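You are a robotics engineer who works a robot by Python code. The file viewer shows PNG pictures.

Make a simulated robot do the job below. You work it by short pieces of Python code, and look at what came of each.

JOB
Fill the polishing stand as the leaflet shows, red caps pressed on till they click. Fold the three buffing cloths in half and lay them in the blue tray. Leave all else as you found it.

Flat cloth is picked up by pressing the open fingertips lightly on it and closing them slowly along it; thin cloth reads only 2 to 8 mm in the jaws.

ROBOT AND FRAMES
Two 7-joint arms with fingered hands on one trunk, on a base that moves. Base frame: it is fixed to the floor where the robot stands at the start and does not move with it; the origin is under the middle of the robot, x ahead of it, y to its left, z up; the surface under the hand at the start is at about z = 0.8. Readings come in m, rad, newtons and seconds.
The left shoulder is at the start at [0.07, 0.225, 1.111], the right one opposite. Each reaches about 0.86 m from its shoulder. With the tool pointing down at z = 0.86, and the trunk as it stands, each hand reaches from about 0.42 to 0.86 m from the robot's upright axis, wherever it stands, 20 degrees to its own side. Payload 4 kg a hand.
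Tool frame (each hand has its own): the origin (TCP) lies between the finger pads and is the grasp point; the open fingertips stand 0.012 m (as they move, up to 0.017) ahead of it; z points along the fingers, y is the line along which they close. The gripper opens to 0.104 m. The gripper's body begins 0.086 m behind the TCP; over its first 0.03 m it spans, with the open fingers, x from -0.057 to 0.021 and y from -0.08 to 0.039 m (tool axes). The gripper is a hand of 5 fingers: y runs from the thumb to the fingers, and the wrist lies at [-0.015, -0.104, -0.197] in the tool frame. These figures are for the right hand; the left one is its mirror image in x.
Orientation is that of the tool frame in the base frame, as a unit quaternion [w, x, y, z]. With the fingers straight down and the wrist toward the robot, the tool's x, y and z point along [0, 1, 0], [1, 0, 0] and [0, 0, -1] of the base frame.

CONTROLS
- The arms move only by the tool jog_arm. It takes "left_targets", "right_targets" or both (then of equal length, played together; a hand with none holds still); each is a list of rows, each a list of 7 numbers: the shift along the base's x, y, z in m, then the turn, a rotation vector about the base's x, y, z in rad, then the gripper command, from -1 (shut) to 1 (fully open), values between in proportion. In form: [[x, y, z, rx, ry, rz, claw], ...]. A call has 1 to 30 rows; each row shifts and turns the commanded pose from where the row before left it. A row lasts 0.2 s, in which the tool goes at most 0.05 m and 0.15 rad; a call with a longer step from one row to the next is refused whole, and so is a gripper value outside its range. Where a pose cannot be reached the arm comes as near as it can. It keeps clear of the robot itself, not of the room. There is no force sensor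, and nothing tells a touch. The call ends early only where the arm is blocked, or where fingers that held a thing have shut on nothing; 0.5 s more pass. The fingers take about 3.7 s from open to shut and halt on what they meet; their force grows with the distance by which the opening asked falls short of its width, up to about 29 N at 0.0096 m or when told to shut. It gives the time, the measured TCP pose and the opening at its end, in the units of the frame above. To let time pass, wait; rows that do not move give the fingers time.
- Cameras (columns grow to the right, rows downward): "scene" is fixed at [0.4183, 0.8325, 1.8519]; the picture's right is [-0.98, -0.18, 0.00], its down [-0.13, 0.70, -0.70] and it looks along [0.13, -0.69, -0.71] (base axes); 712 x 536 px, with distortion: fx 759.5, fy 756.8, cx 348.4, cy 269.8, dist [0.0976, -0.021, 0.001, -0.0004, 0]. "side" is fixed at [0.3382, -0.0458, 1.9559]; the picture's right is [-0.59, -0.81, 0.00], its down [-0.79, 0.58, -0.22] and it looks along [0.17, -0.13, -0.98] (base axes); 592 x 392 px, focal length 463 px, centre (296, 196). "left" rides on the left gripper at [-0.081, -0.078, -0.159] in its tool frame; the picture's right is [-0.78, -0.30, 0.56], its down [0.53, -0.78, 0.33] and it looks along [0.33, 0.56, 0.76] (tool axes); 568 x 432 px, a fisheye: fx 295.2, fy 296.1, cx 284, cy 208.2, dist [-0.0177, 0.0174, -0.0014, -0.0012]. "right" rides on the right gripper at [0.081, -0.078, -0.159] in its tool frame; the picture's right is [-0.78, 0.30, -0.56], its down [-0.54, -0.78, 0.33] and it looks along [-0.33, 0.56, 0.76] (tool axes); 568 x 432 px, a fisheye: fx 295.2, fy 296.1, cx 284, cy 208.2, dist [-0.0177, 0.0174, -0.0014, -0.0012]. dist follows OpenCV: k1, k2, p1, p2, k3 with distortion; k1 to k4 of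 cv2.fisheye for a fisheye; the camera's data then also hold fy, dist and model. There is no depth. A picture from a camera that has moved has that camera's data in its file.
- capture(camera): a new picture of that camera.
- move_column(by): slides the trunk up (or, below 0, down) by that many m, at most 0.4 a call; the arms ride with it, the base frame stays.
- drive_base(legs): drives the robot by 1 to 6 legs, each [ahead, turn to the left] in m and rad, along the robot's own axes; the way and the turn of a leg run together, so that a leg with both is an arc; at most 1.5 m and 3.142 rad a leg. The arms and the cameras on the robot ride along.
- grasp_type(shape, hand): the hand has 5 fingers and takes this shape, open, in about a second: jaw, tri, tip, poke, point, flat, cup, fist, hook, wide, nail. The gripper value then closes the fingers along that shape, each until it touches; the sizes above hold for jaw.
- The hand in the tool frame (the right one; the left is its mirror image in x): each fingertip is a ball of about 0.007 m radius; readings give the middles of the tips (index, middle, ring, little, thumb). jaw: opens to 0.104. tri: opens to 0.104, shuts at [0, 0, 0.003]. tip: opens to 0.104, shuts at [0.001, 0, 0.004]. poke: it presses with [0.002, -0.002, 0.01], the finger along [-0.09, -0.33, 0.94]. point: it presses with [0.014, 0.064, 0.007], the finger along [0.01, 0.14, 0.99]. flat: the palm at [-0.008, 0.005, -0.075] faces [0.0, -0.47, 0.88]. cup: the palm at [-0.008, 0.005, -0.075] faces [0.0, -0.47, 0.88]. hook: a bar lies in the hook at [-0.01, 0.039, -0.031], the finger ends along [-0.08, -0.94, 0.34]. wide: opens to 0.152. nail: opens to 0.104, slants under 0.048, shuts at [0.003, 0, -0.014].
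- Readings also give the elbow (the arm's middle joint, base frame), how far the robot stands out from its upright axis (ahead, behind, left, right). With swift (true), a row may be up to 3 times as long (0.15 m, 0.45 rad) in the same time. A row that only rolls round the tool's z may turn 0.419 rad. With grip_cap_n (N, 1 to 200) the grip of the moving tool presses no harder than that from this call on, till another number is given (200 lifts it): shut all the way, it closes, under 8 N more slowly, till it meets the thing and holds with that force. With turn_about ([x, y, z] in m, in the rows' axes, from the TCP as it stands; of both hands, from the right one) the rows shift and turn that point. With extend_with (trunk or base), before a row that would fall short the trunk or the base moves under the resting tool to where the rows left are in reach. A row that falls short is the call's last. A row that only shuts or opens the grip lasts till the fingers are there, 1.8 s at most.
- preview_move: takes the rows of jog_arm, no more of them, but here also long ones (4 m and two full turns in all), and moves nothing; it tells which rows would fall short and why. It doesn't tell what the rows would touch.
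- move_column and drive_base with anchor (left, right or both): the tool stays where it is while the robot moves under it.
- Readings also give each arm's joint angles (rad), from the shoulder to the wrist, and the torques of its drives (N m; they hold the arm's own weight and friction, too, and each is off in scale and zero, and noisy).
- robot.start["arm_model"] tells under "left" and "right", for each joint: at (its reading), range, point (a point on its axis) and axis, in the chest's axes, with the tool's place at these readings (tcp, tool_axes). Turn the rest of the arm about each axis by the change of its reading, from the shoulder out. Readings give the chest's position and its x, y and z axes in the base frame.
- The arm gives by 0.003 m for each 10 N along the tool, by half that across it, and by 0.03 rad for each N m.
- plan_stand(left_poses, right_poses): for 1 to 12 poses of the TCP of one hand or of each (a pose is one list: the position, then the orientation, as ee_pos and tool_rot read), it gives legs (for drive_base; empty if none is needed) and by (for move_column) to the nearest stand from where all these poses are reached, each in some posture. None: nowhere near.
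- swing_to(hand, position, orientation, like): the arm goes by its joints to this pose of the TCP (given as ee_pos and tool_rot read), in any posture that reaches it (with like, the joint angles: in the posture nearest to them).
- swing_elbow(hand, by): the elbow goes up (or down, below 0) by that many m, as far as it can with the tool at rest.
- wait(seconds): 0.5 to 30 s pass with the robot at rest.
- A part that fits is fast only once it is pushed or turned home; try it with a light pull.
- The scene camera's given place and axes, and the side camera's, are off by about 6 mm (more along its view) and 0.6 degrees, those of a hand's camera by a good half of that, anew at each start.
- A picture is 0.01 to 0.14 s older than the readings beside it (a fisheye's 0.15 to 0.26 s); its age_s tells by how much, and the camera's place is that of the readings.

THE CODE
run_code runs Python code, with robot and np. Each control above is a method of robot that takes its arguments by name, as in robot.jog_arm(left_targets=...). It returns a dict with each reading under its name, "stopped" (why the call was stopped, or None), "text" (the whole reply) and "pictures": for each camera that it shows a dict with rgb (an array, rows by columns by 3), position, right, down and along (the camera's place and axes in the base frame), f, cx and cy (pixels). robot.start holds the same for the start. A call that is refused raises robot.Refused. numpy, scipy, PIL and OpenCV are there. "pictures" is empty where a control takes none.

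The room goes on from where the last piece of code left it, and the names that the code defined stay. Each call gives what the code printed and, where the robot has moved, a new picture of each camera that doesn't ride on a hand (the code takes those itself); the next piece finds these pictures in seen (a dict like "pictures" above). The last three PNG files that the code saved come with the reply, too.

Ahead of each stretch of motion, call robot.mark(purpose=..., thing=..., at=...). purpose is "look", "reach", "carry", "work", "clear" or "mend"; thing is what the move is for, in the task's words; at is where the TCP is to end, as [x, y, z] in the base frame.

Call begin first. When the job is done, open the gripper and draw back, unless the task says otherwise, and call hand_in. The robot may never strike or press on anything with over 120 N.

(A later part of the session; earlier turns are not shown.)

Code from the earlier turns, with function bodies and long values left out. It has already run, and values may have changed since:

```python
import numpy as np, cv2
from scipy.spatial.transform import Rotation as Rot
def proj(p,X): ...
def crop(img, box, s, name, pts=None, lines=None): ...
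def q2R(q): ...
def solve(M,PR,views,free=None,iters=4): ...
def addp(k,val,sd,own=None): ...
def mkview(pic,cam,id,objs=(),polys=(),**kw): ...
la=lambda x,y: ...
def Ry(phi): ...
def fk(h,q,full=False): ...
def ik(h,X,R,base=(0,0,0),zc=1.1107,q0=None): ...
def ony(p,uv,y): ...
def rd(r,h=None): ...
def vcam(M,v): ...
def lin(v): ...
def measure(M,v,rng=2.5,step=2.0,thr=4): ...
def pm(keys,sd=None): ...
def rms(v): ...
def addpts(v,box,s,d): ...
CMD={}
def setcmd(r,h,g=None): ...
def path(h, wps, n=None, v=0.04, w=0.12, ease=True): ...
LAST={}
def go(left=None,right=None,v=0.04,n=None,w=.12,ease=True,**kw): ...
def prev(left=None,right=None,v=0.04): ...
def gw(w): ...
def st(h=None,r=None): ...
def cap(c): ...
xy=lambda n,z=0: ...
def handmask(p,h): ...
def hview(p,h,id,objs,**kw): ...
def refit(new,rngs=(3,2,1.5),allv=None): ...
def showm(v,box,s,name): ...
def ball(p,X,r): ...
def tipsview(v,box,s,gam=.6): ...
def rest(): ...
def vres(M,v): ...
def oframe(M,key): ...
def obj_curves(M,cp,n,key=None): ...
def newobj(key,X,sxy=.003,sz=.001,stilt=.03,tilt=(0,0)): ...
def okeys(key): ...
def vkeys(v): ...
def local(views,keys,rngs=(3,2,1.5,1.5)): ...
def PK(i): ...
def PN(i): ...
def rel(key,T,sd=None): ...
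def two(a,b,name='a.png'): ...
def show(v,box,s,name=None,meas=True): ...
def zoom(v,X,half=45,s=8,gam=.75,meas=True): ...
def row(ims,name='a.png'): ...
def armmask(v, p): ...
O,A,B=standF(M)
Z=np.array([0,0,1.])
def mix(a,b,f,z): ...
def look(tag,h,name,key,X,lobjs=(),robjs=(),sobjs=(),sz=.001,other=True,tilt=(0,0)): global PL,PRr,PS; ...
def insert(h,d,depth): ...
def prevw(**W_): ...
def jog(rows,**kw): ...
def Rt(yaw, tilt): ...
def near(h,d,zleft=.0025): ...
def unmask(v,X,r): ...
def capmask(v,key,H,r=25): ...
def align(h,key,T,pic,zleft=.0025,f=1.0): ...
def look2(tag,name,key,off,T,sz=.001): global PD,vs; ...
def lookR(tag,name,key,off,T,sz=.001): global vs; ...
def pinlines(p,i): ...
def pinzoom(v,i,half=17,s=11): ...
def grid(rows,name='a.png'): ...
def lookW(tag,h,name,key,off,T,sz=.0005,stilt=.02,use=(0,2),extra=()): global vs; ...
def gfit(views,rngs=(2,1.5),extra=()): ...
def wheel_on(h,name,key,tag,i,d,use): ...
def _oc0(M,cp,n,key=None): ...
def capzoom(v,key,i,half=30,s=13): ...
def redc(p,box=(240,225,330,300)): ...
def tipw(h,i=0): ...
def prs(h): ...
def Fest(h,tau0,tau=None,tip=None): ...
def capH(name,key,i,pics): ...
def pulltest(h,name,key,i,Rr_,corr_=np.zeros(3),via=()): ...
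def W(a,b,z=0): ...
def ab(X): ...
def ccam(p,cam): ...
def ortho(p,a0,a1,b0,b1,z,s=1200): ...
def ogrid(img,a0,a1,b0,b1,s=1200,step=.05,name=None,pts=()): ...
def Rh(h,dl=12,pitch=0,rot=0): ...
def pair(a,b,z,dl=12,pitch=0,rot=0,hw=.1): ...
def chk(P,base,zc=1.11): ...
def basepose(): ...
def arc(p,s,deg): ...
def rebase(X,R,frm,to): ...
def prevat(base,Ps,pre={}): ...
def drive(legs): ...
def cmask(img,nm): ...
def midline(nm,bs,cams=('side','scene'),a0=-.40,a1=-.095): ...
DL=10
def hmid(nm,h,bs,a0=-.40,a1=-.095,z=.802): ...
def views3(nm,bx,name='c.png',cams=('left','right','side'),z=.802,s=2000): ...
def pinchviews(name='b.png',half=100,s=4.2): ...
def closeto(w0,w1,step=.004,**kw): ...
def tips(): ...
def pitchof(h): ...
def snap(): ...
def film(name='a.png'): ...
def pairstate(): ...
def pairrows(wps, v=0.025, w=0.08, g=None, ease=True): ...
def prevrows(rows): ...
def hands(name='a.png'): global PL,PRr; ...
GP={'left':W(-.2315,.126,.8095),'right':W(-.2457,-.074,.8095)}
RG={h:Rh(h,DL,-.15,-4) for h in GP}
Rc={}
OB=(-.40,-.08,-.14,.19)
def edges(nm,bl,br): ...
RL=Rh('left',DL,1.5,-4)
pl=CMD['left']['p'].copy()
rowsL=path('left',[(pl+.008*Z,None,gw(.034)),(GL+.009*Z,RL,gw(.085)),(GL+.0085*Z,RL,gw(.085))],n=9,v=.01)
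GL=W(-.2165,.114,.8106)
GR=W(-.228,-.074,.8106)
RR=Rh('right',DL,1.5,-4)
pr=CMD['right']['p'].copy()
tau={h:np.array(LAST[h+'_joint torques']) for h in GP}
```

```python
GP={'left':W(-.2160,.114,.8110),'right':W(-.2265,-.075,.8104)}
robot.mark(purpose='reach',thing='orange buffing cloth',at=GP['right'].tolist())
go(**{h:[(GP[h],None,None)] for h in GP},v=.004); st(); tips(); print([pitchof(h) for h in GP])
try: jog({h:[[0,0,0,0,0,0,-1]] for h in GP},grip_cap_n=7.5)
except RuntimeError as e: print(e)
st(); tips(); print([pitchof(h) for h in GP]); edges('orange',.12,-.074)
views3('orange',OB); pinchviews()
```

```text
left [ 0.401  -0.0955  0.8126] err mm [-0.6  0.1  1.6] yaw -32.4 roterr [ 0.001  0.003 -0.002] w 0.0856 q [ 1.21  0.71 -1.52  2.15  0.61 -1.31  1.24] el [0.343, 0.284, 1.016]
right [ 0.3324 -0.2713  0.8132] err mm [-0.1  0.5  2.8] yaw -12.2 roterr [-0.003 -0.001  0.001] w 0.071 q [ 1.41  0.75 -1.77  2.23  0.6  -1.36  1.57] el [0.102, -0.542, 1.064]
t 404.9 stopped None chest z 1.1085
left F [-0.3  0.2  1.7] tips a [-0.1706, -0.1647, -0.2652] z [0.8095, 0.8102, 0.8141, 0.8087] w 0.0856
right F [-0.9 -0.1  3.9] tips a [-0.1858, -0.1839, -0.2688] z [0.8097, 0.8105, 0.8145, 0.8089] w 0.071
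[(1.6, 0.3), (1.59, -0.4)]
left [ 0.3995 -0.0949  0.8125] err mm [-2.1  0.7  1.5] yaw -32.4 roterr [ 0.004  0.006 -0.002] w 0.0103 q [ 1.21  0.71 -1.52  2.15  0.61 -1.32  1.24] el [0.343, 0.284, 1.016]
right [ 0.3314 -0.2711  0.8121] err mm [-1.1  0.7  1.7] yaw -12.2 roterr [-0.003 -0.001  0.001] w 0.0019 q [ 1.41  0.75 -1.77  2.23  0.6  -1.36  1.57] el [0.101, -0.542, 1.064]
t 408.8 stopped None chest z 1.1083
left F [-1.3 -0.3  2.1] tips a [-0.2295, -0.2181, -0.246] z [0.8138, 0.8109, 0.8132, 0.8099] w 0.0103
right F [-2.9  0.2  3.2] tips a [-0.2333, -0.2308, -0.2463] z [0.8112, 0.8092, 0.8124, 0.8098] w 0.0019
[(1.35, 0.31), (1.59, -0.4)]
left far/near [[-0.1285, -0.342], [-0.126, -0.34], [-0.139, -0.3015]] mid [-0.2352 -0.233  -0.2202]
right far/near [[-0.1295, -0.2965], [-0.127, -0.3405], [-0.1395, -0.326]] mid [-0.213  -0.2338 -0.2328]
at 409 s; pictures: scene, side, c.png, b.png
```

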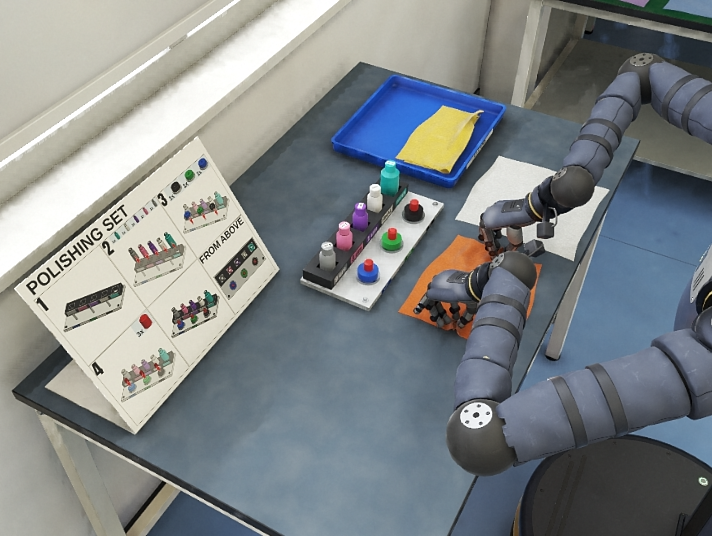

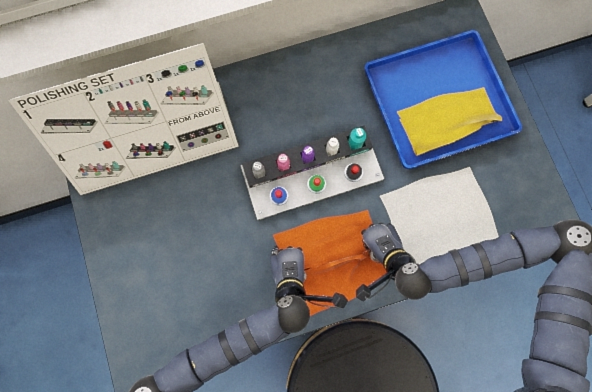

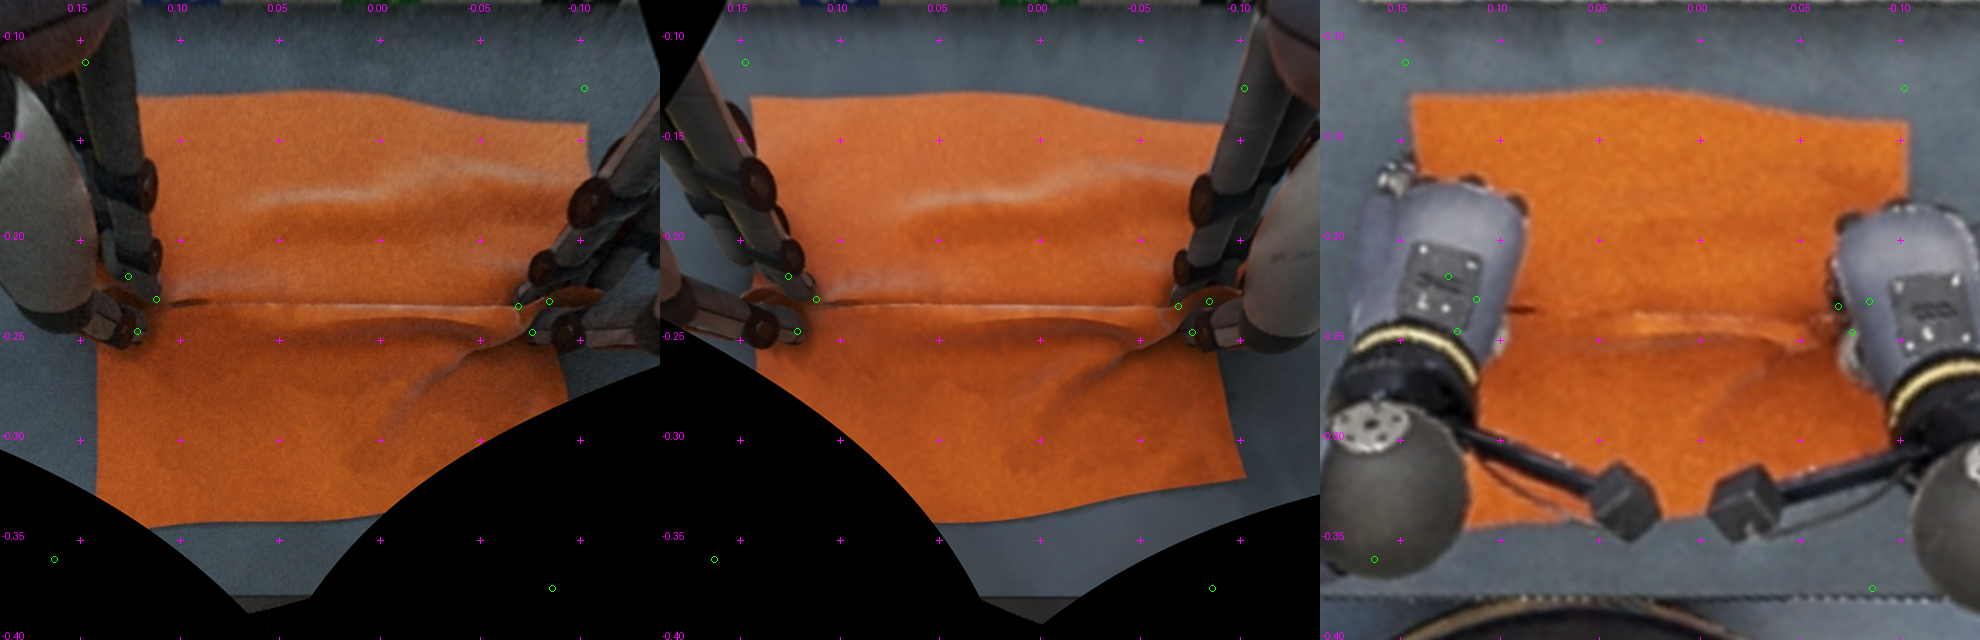

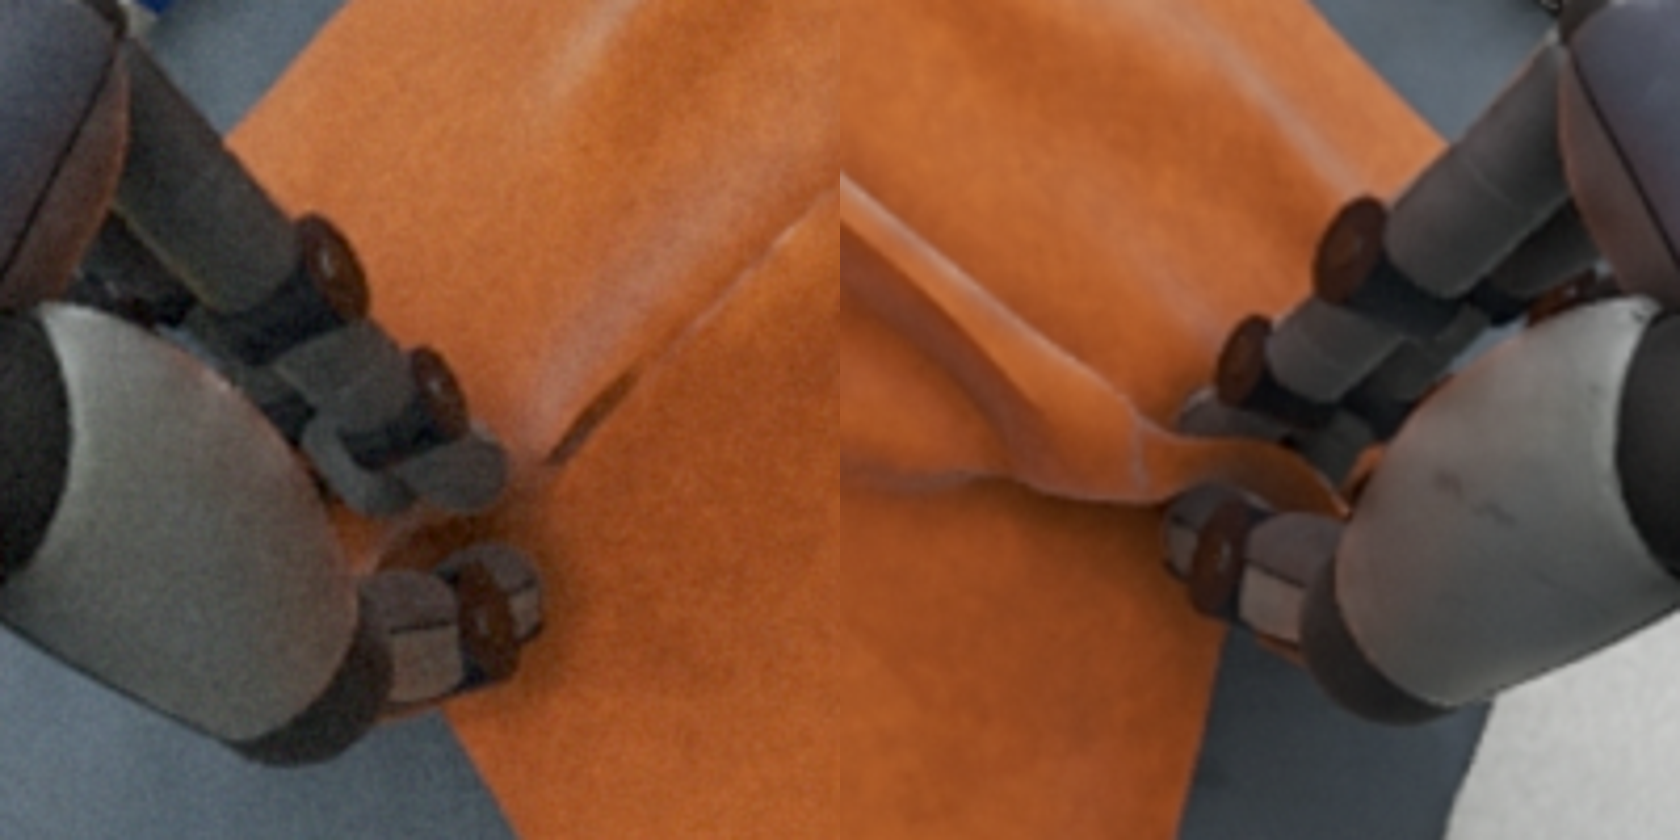

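```python
try: jog({h:[[0,0,0,0,0,0,-1]] for h in GP},grip_cap_n=12); rest()
except RuntimeError as e: print(e)
st(); tips(); print(LAST['left_fingertips'],LAST['right_fingertips']); edges('orange',.12,-.074)
views3('orange',OB); pinchviews(half=60,s=7)
ims=[]
for c,h in(('right','left'),('left','right'),('scene','left')):
    p=cap(c); u=proj(ccam(p,c),tipw(h,4))[0]; k=40 if c!='scene' else 30; ims.append(crop(((p['rgb']/255.)**.7*255).astype(np.uint8),(int(u[0]-k),int(u[1]-k),int(u[0]+k),int(u[1]+k)),300/k,None))
row(ims)
```

```text
left [ 0.4002 -0.0952  0.8125] err mm [-1.4  0.4  1.5] yaw -32.4 roterr [ 0.001  0.003 -0.002] w 0.003 q [ 1.2   0.71 -1.52  2.15  0.6  -1.31  1.24] el [0.343, 0.285, 1.015]
right [ 0.3315 -0.2712  0.812 ] err mm [-1.   0.6  1.6] yaw -12.2 roterr [-0.003 -0.001  0.001] w 0.0008 q [ 1.41  0.75 -1.77  2.23  0.6  -1.36  1.57] el [0.101, -0.542, 1.063]
t 410.1 stopped None chest z 1.1084
left F [ 0.3 -1.2  0.6] tips a [-0.2251, -0.2198, -0.2364] z [0.8118, 0.8117, 0.8131, 0.8102] w 0.003
right F [-2.3  0.9  2.4] tips a [-0.2324, -0.2305, -0.2453] z [0.8093, 0.8101, 0.8123, 0.8096] w 0.0008
[[-0.0049, -0.0067, 0.0005], [0.0096, -0.0049, 0.0007], [0.0268, 0.0003, -0.0005], [0.0427, 0.0426, -0.0121], [-0.0001, -0.0196, 0.0018]] [[0.0049, -0.0044, 0.0025], [-0.0112, -0.0041, 0.0019], [-0.0277, -0.0013, -0.0001], [-0.0428, 0.003, -0.0113], [0.0002, -0.0178, 0.0019]]
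left far/near [[-0.1285, -0.3395], [-0.126, -0.3385], [-0.139, -0.301]] mid [-0.234  -0.2322 -0.22  ]
right far/near [[-0.129, -0.296], [-0.127, -0.339], [-0.1395, -0.325]] mid [-0.2125 -0.233  -0.2322]
at 410 s; pictures: scene, side, c.png, b.png, a.png
```

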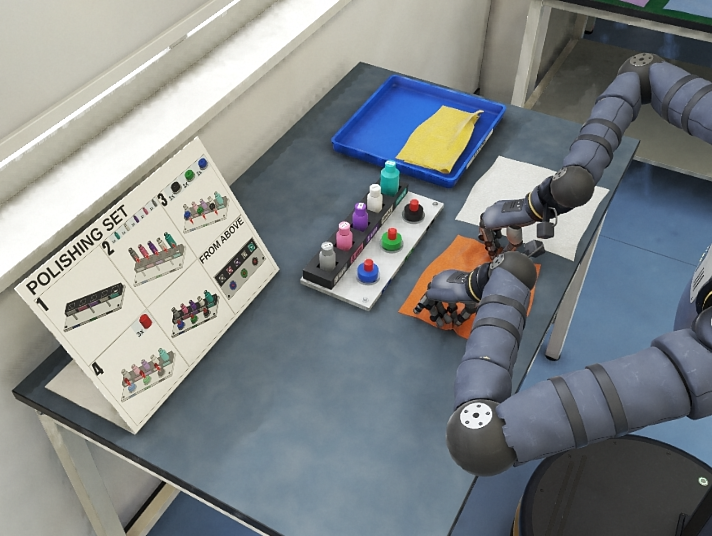

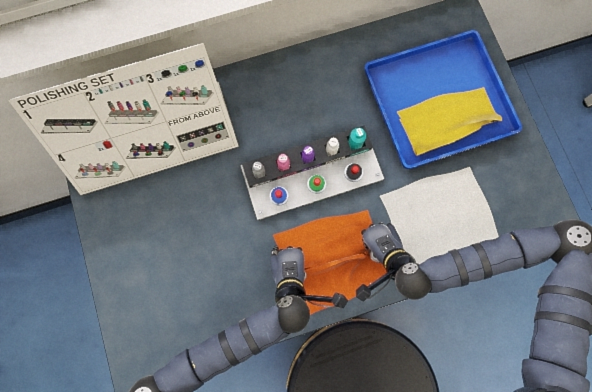

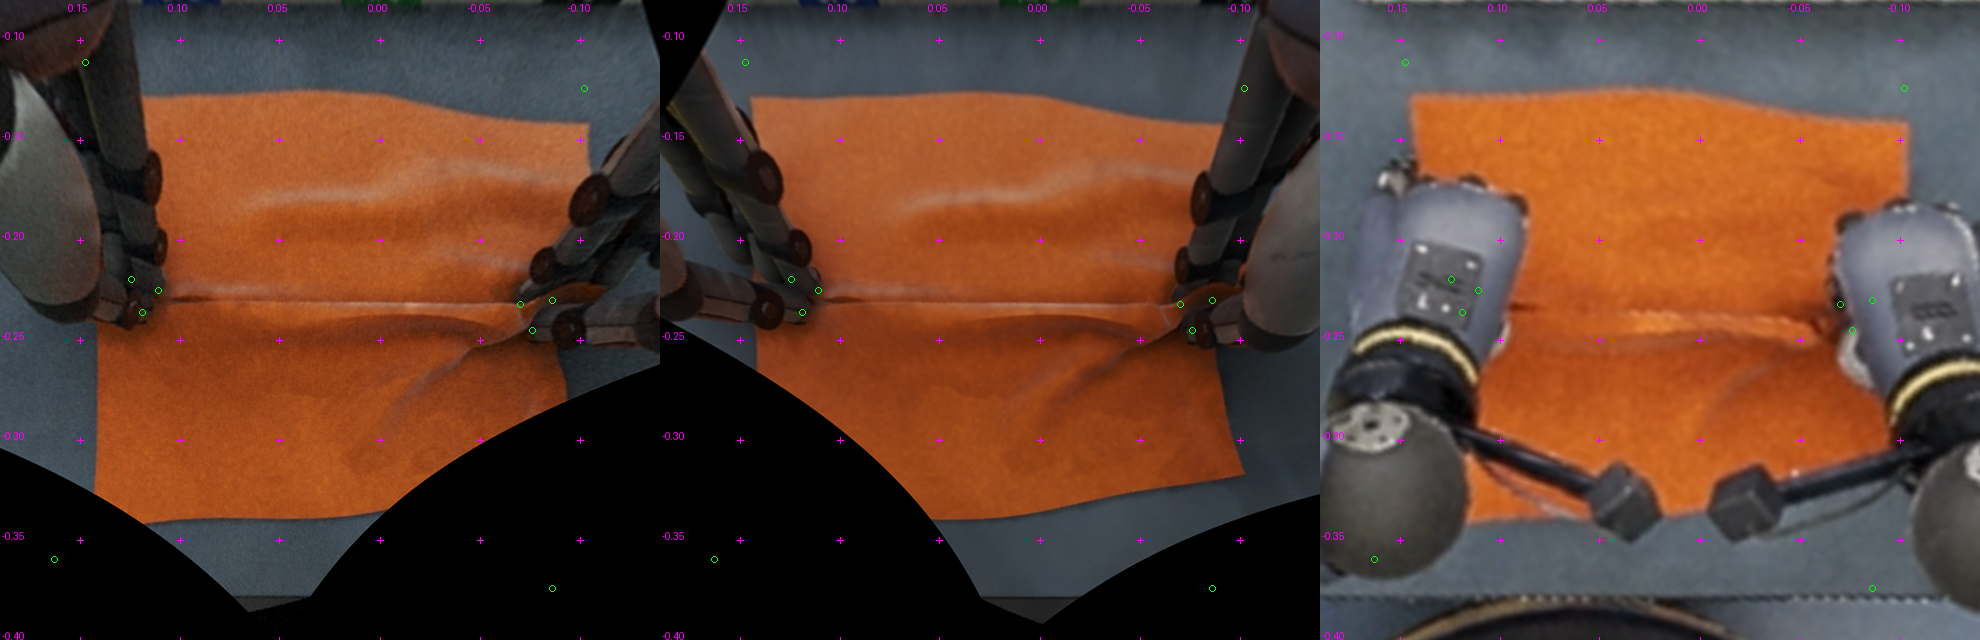

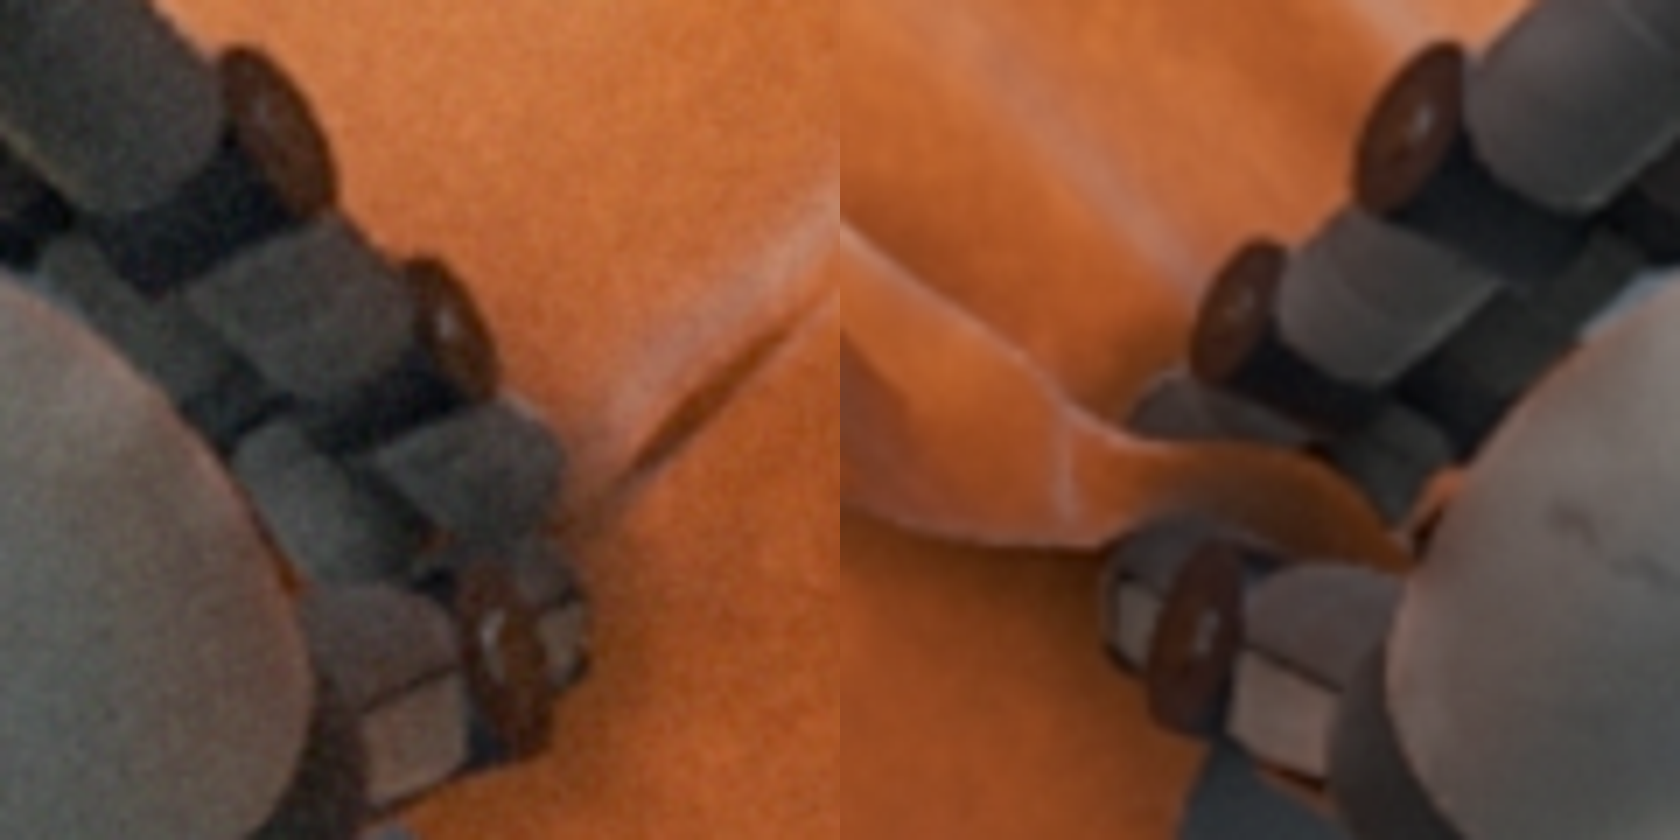

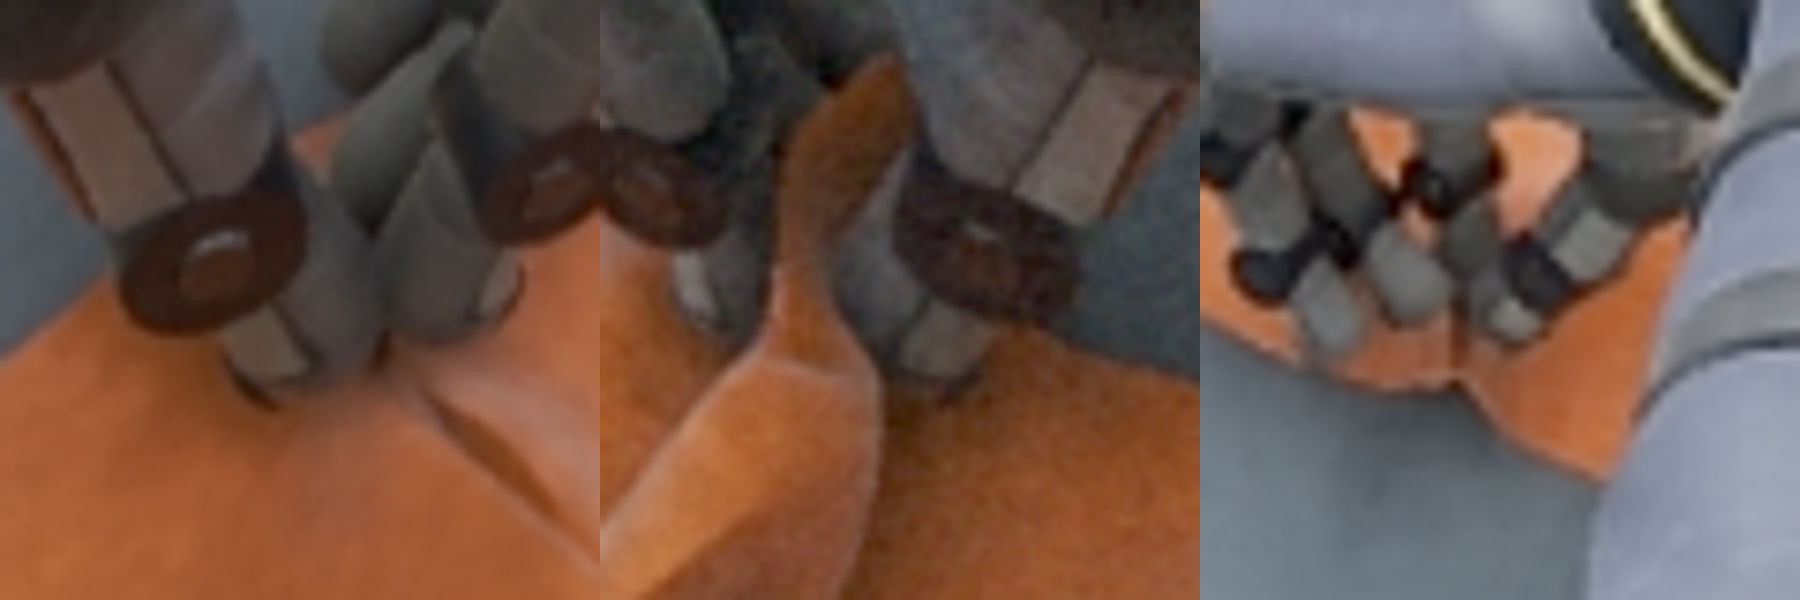

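```python
GL=W(-.2335,.114,.8072); RL=Rh('left',DL,.75,-4); pl=CMD['left']['p'].copy()
robot.mark(purpose='mend',thing='orange buffing cloth',at=GL.tolist())
go(left=[(pl+.008*Z,None,gw(.006)),(GL+.014*Z,RL,gw(.058)),(GL+.0135*Z,RL,gw(.058))],n=10,grip_cap_n=200)
st('left'); tau['left']=np.array(LAST['left_joint torques']); print(pitchof('left')); pinchviews('a.png')
go(left=[(GL,None,None)],v=.005); st('left'); tips(); print(pitchof('left')); edges('orange',.12,-.074)
pinchviews()
```

```text
left [ 0.3846 -0.0896  0.8208] err mm [-0.4  0.5  0.1] yaw -32.4 roterr [-0.003 -0.002 -0.002] w 0.0564 q [ 1.23  0.73 -1.53  2.21  0.63 -1.35  1.27] el [0.344, 0.288, 1.021]
t 412.5 stopped None chest z 1.1079
(0.92, 0.01)
left [ 0.3839 -0.0903  0.8122] err mm [-1.1 -0.2  5. ] yaw -32.3 roterr [-0.002  0.004 -0.   ] w 0.0581 q [ 1.21  0.72 -1.53  2.2   0.61 -1.34  1.27] el [0.343, 0.287, 1.016]
t 413.8 stopped None chest z 1.108
left F [-0.3  1.9  6. ] tips a [-0.2015, -0.1966, -0.2704] z [0.8092, 0.8096, 0.8125, 0.809] w 0.0581
right F [-1.4  1.2  1.7] tips a [-0.2323, -0.2303, -0.2452] z [0.8093, 0.8101, 0.8123, 0.8096] w 0.0008
(0.61, -0.08)
left far/near [[-0.1555, -0.3395], [-0.127, -0.338], [-0.1395, -0.319]] mid [-0.2475 -0.2325 -0.2292]
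right far/near [[-0.129, -0.296], [-0.1265, -0.338], [-0.139, -0.3245]] mid [-0.2125 -0.2322 -0.2318]
at 414 s; pictures: scene, side, a.png, b.png
```

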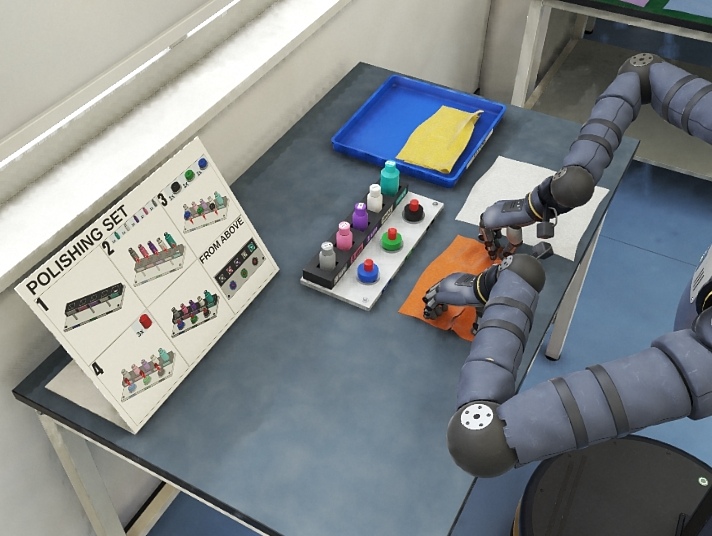

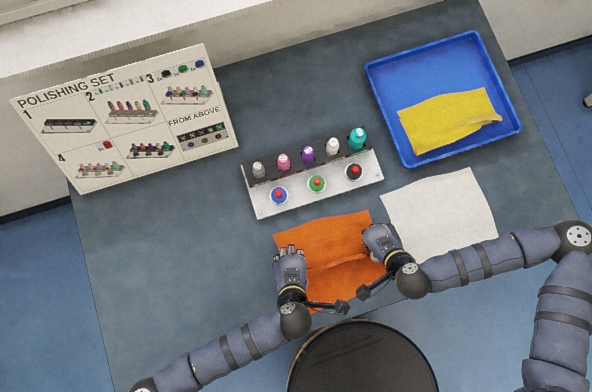

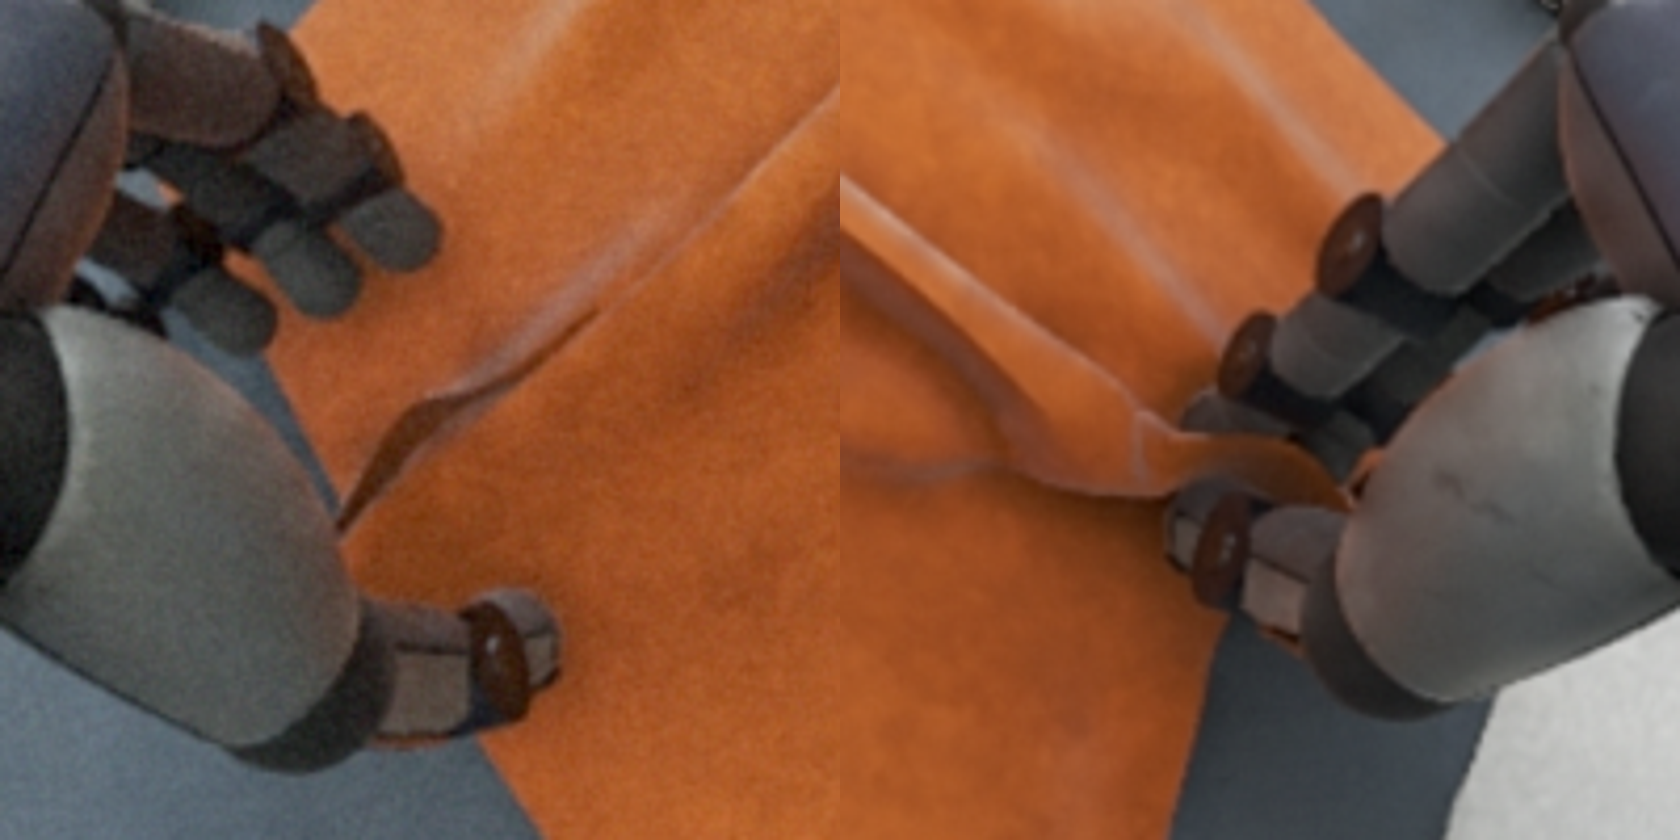

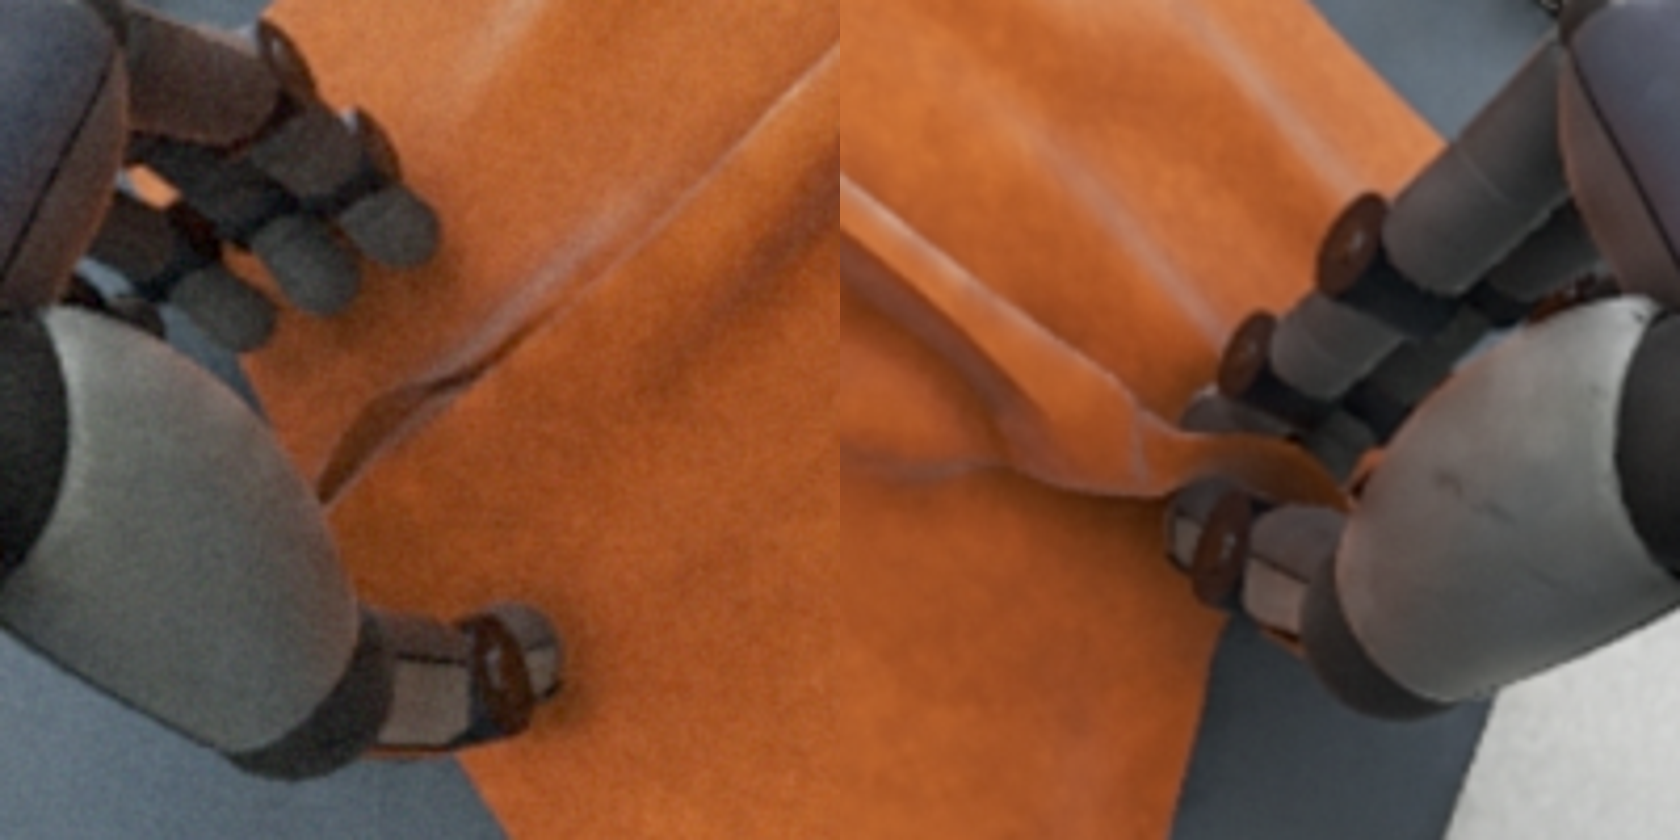

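```python
try: jog({'left':[[0,0,0,0,0,0,-1]]},grip_cap_n=12)
except RuntimeError as e: print(e)
st('left'); tips(); print(LAST['left_fingertips']); edges('orange',.12,-.074)
views3('orange',OB); pinchviews(half=70,s=6)
def sideviews(name='a.png'):
    ims=[]
    for c,h in(('right','left'),('left','right'),('scene','left')):
        p=cap(c); u=proj(ccam(p,c),tipw(h,4)+.008*A)[0]; k=40 if c!='scene' else 30; ims.append(crop(((p['rgb']/255.)**.7*255).astype(np.uint8),(int(u[0]-k),int(u[1]-k),int(u[0]+k),int(u[1]+k)),300/k,None))
    row(ims,name)
sideviews()
```

```text
left [ 0.3815 -0.0892  0.8117] err mm [-3.5  0.9  4.5] yaw -32.3 roterr [ 0.001  0.007 -0.   ] w 0.0243 q [ 1.21  0.72 -1.54  2.2   0.61 -1.34  1.27] el [0.342, 0.288, 1.016]
t 416.3 stopped None chest z 1.1079
left F [-5.5  3.5  7. ] tips a [-0.2331, -0.2197, -0.2588] z [0.8113, 0.8087, 0.8104, 0.8096] w 0.0243
right F [0.2 1.5 0.2] tips a [-0.2327, -0.2307, -0.2455] z [0.8094, 0.8102, 0.8123, 0.8097] w 0.0008
[[-0.0063, 0.0057, 0.0004], [0.0108, 0.0152, 0.0031], [0.028, 0.0121, 0.0013], [0.0427, 0.0141, -0.0115], [-0.0008, -0.0222, 0.002]]
left far/near [[-0.1315, -0.3195], [-0.127, -0.327], [-0.1365, -0.3185]] mid [-0.2255 -0.227  -0.2275]
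right far/near [[-0.1345, -0.296], [-0.13, -0.3295], [-0.139, -0.3215]] mid [-0.2153 -0.2298 -0.2302]
at 417 s; pictures: scene, side, c.png, b.png, a.png
```

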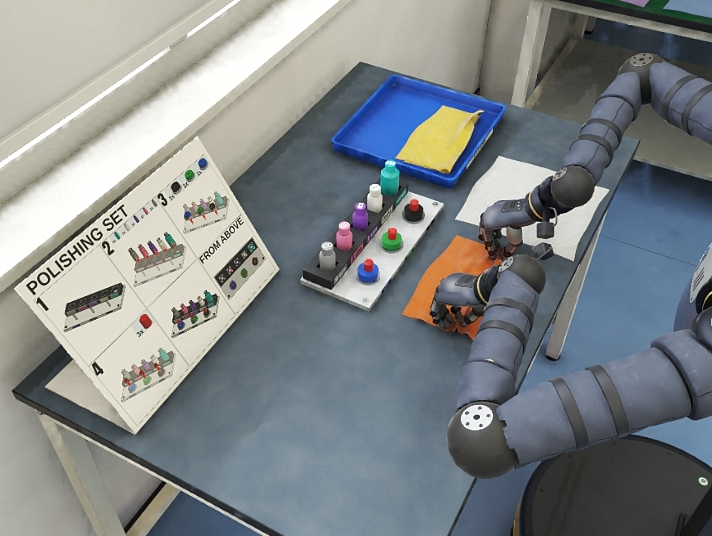

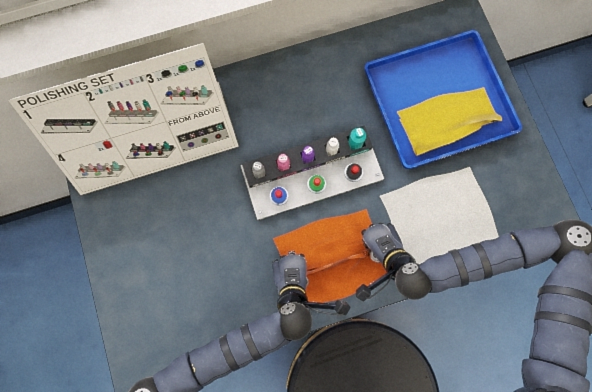

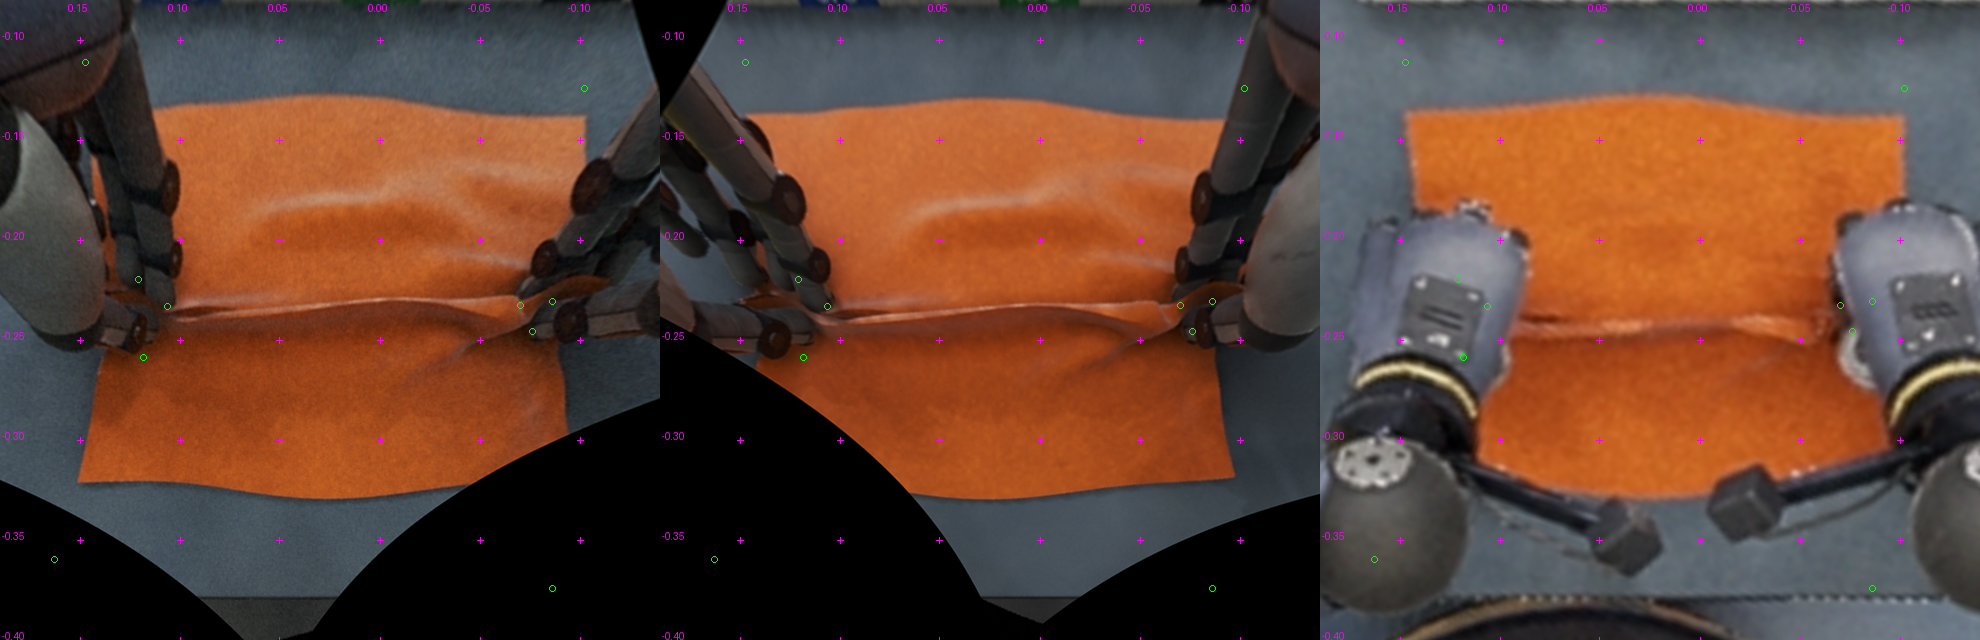

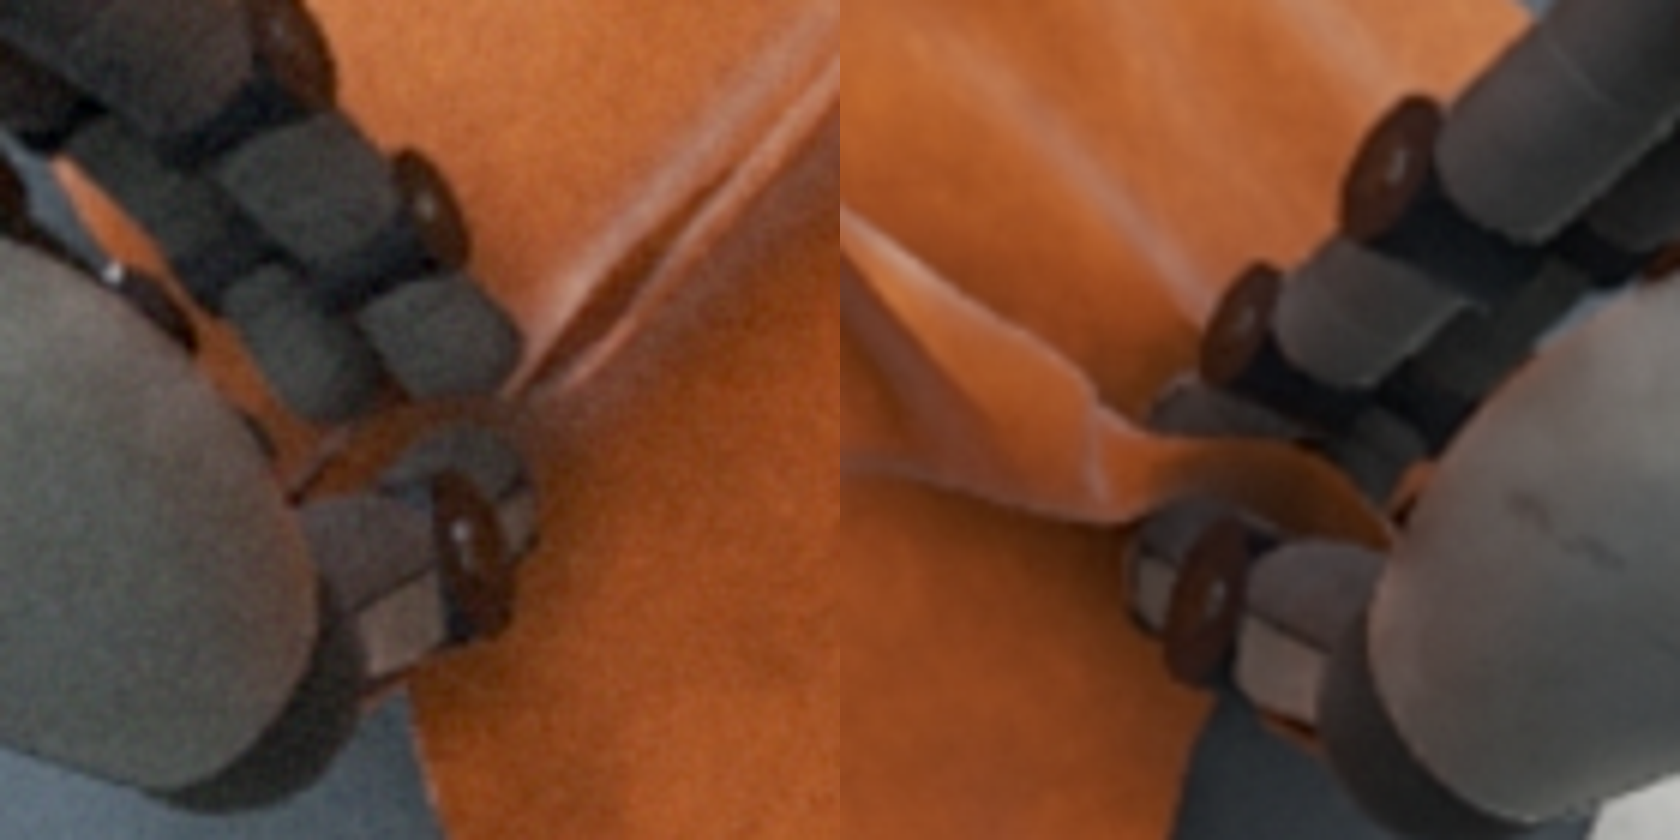

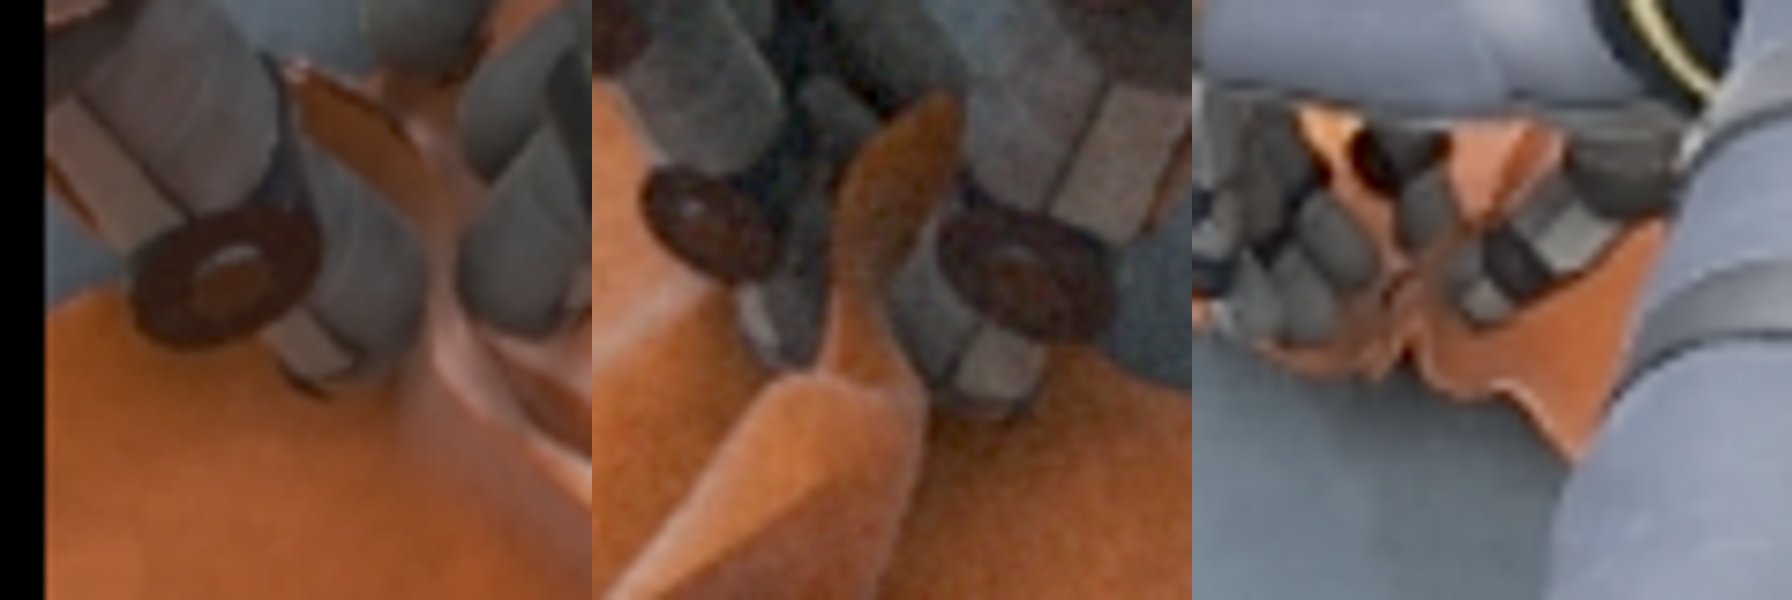

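```python
try:
    go(left=[(CMD['left']['p']+.0008*Z,Rh('left',DL,-1.0,-4),-1)],n=3,grip_cap_n=14)
    r=robot.wait(seconds=1.0); LAST.update(r)
except RuntimeError as e: print(e)
st('left'); tips(); print(LAST['left_fingertips']); edges('orange',.12,-.074)
views3('orange',OB); pinchviews(half=70,s=6); sideviews()
```

```text
left [ 0.3841 -0.0913  0.8124] err mm [-0.9 -1.2  4.4] yaw -32.1 roterr [-0.004 -0.004  0.002] w 0.0024 q [ 1.22  0.71 -1.53  2.18  0.65 -1.34  1.26] el [0.344, 0.285, 1.018]
t 418.8 stopped None chest z 1.1079
left F [-0.3  0.2  5.7] tips a [-0.2344, -0.2284, -0.2462] z [0.8093, 0.8103, 0.8119, 0.8098] w 0.0024
right F [-1.5  1.3  1.6] tips a [-0.2324, -0.2304, -0.2452] z [0.8093, 0.8101, 0.8123, 0.8096] w 0.0008
[[-0.0027, 0.0003, 0.0031], [0.0109, 0.0031, 0.002], [0.0278, -0.0013, 0.0004], [0.0434, 0.0013, -0.012], [0.0018, -0.013, 0.0027]]
left far/near [[-0.1355, -0.3215], [-0.13, -0.329], [-0.139, -0.319]] mid [-0.2285 -0.2295 -0.229 ]
right far/near [[-0.136, -0.296], [-0.1305, -0.329], [-0.139, -0.3215]] mid [-0.216  -0.2298 -0.2302]
at 419 s; pictures: scene, side, c.png, b.png, a.png
```

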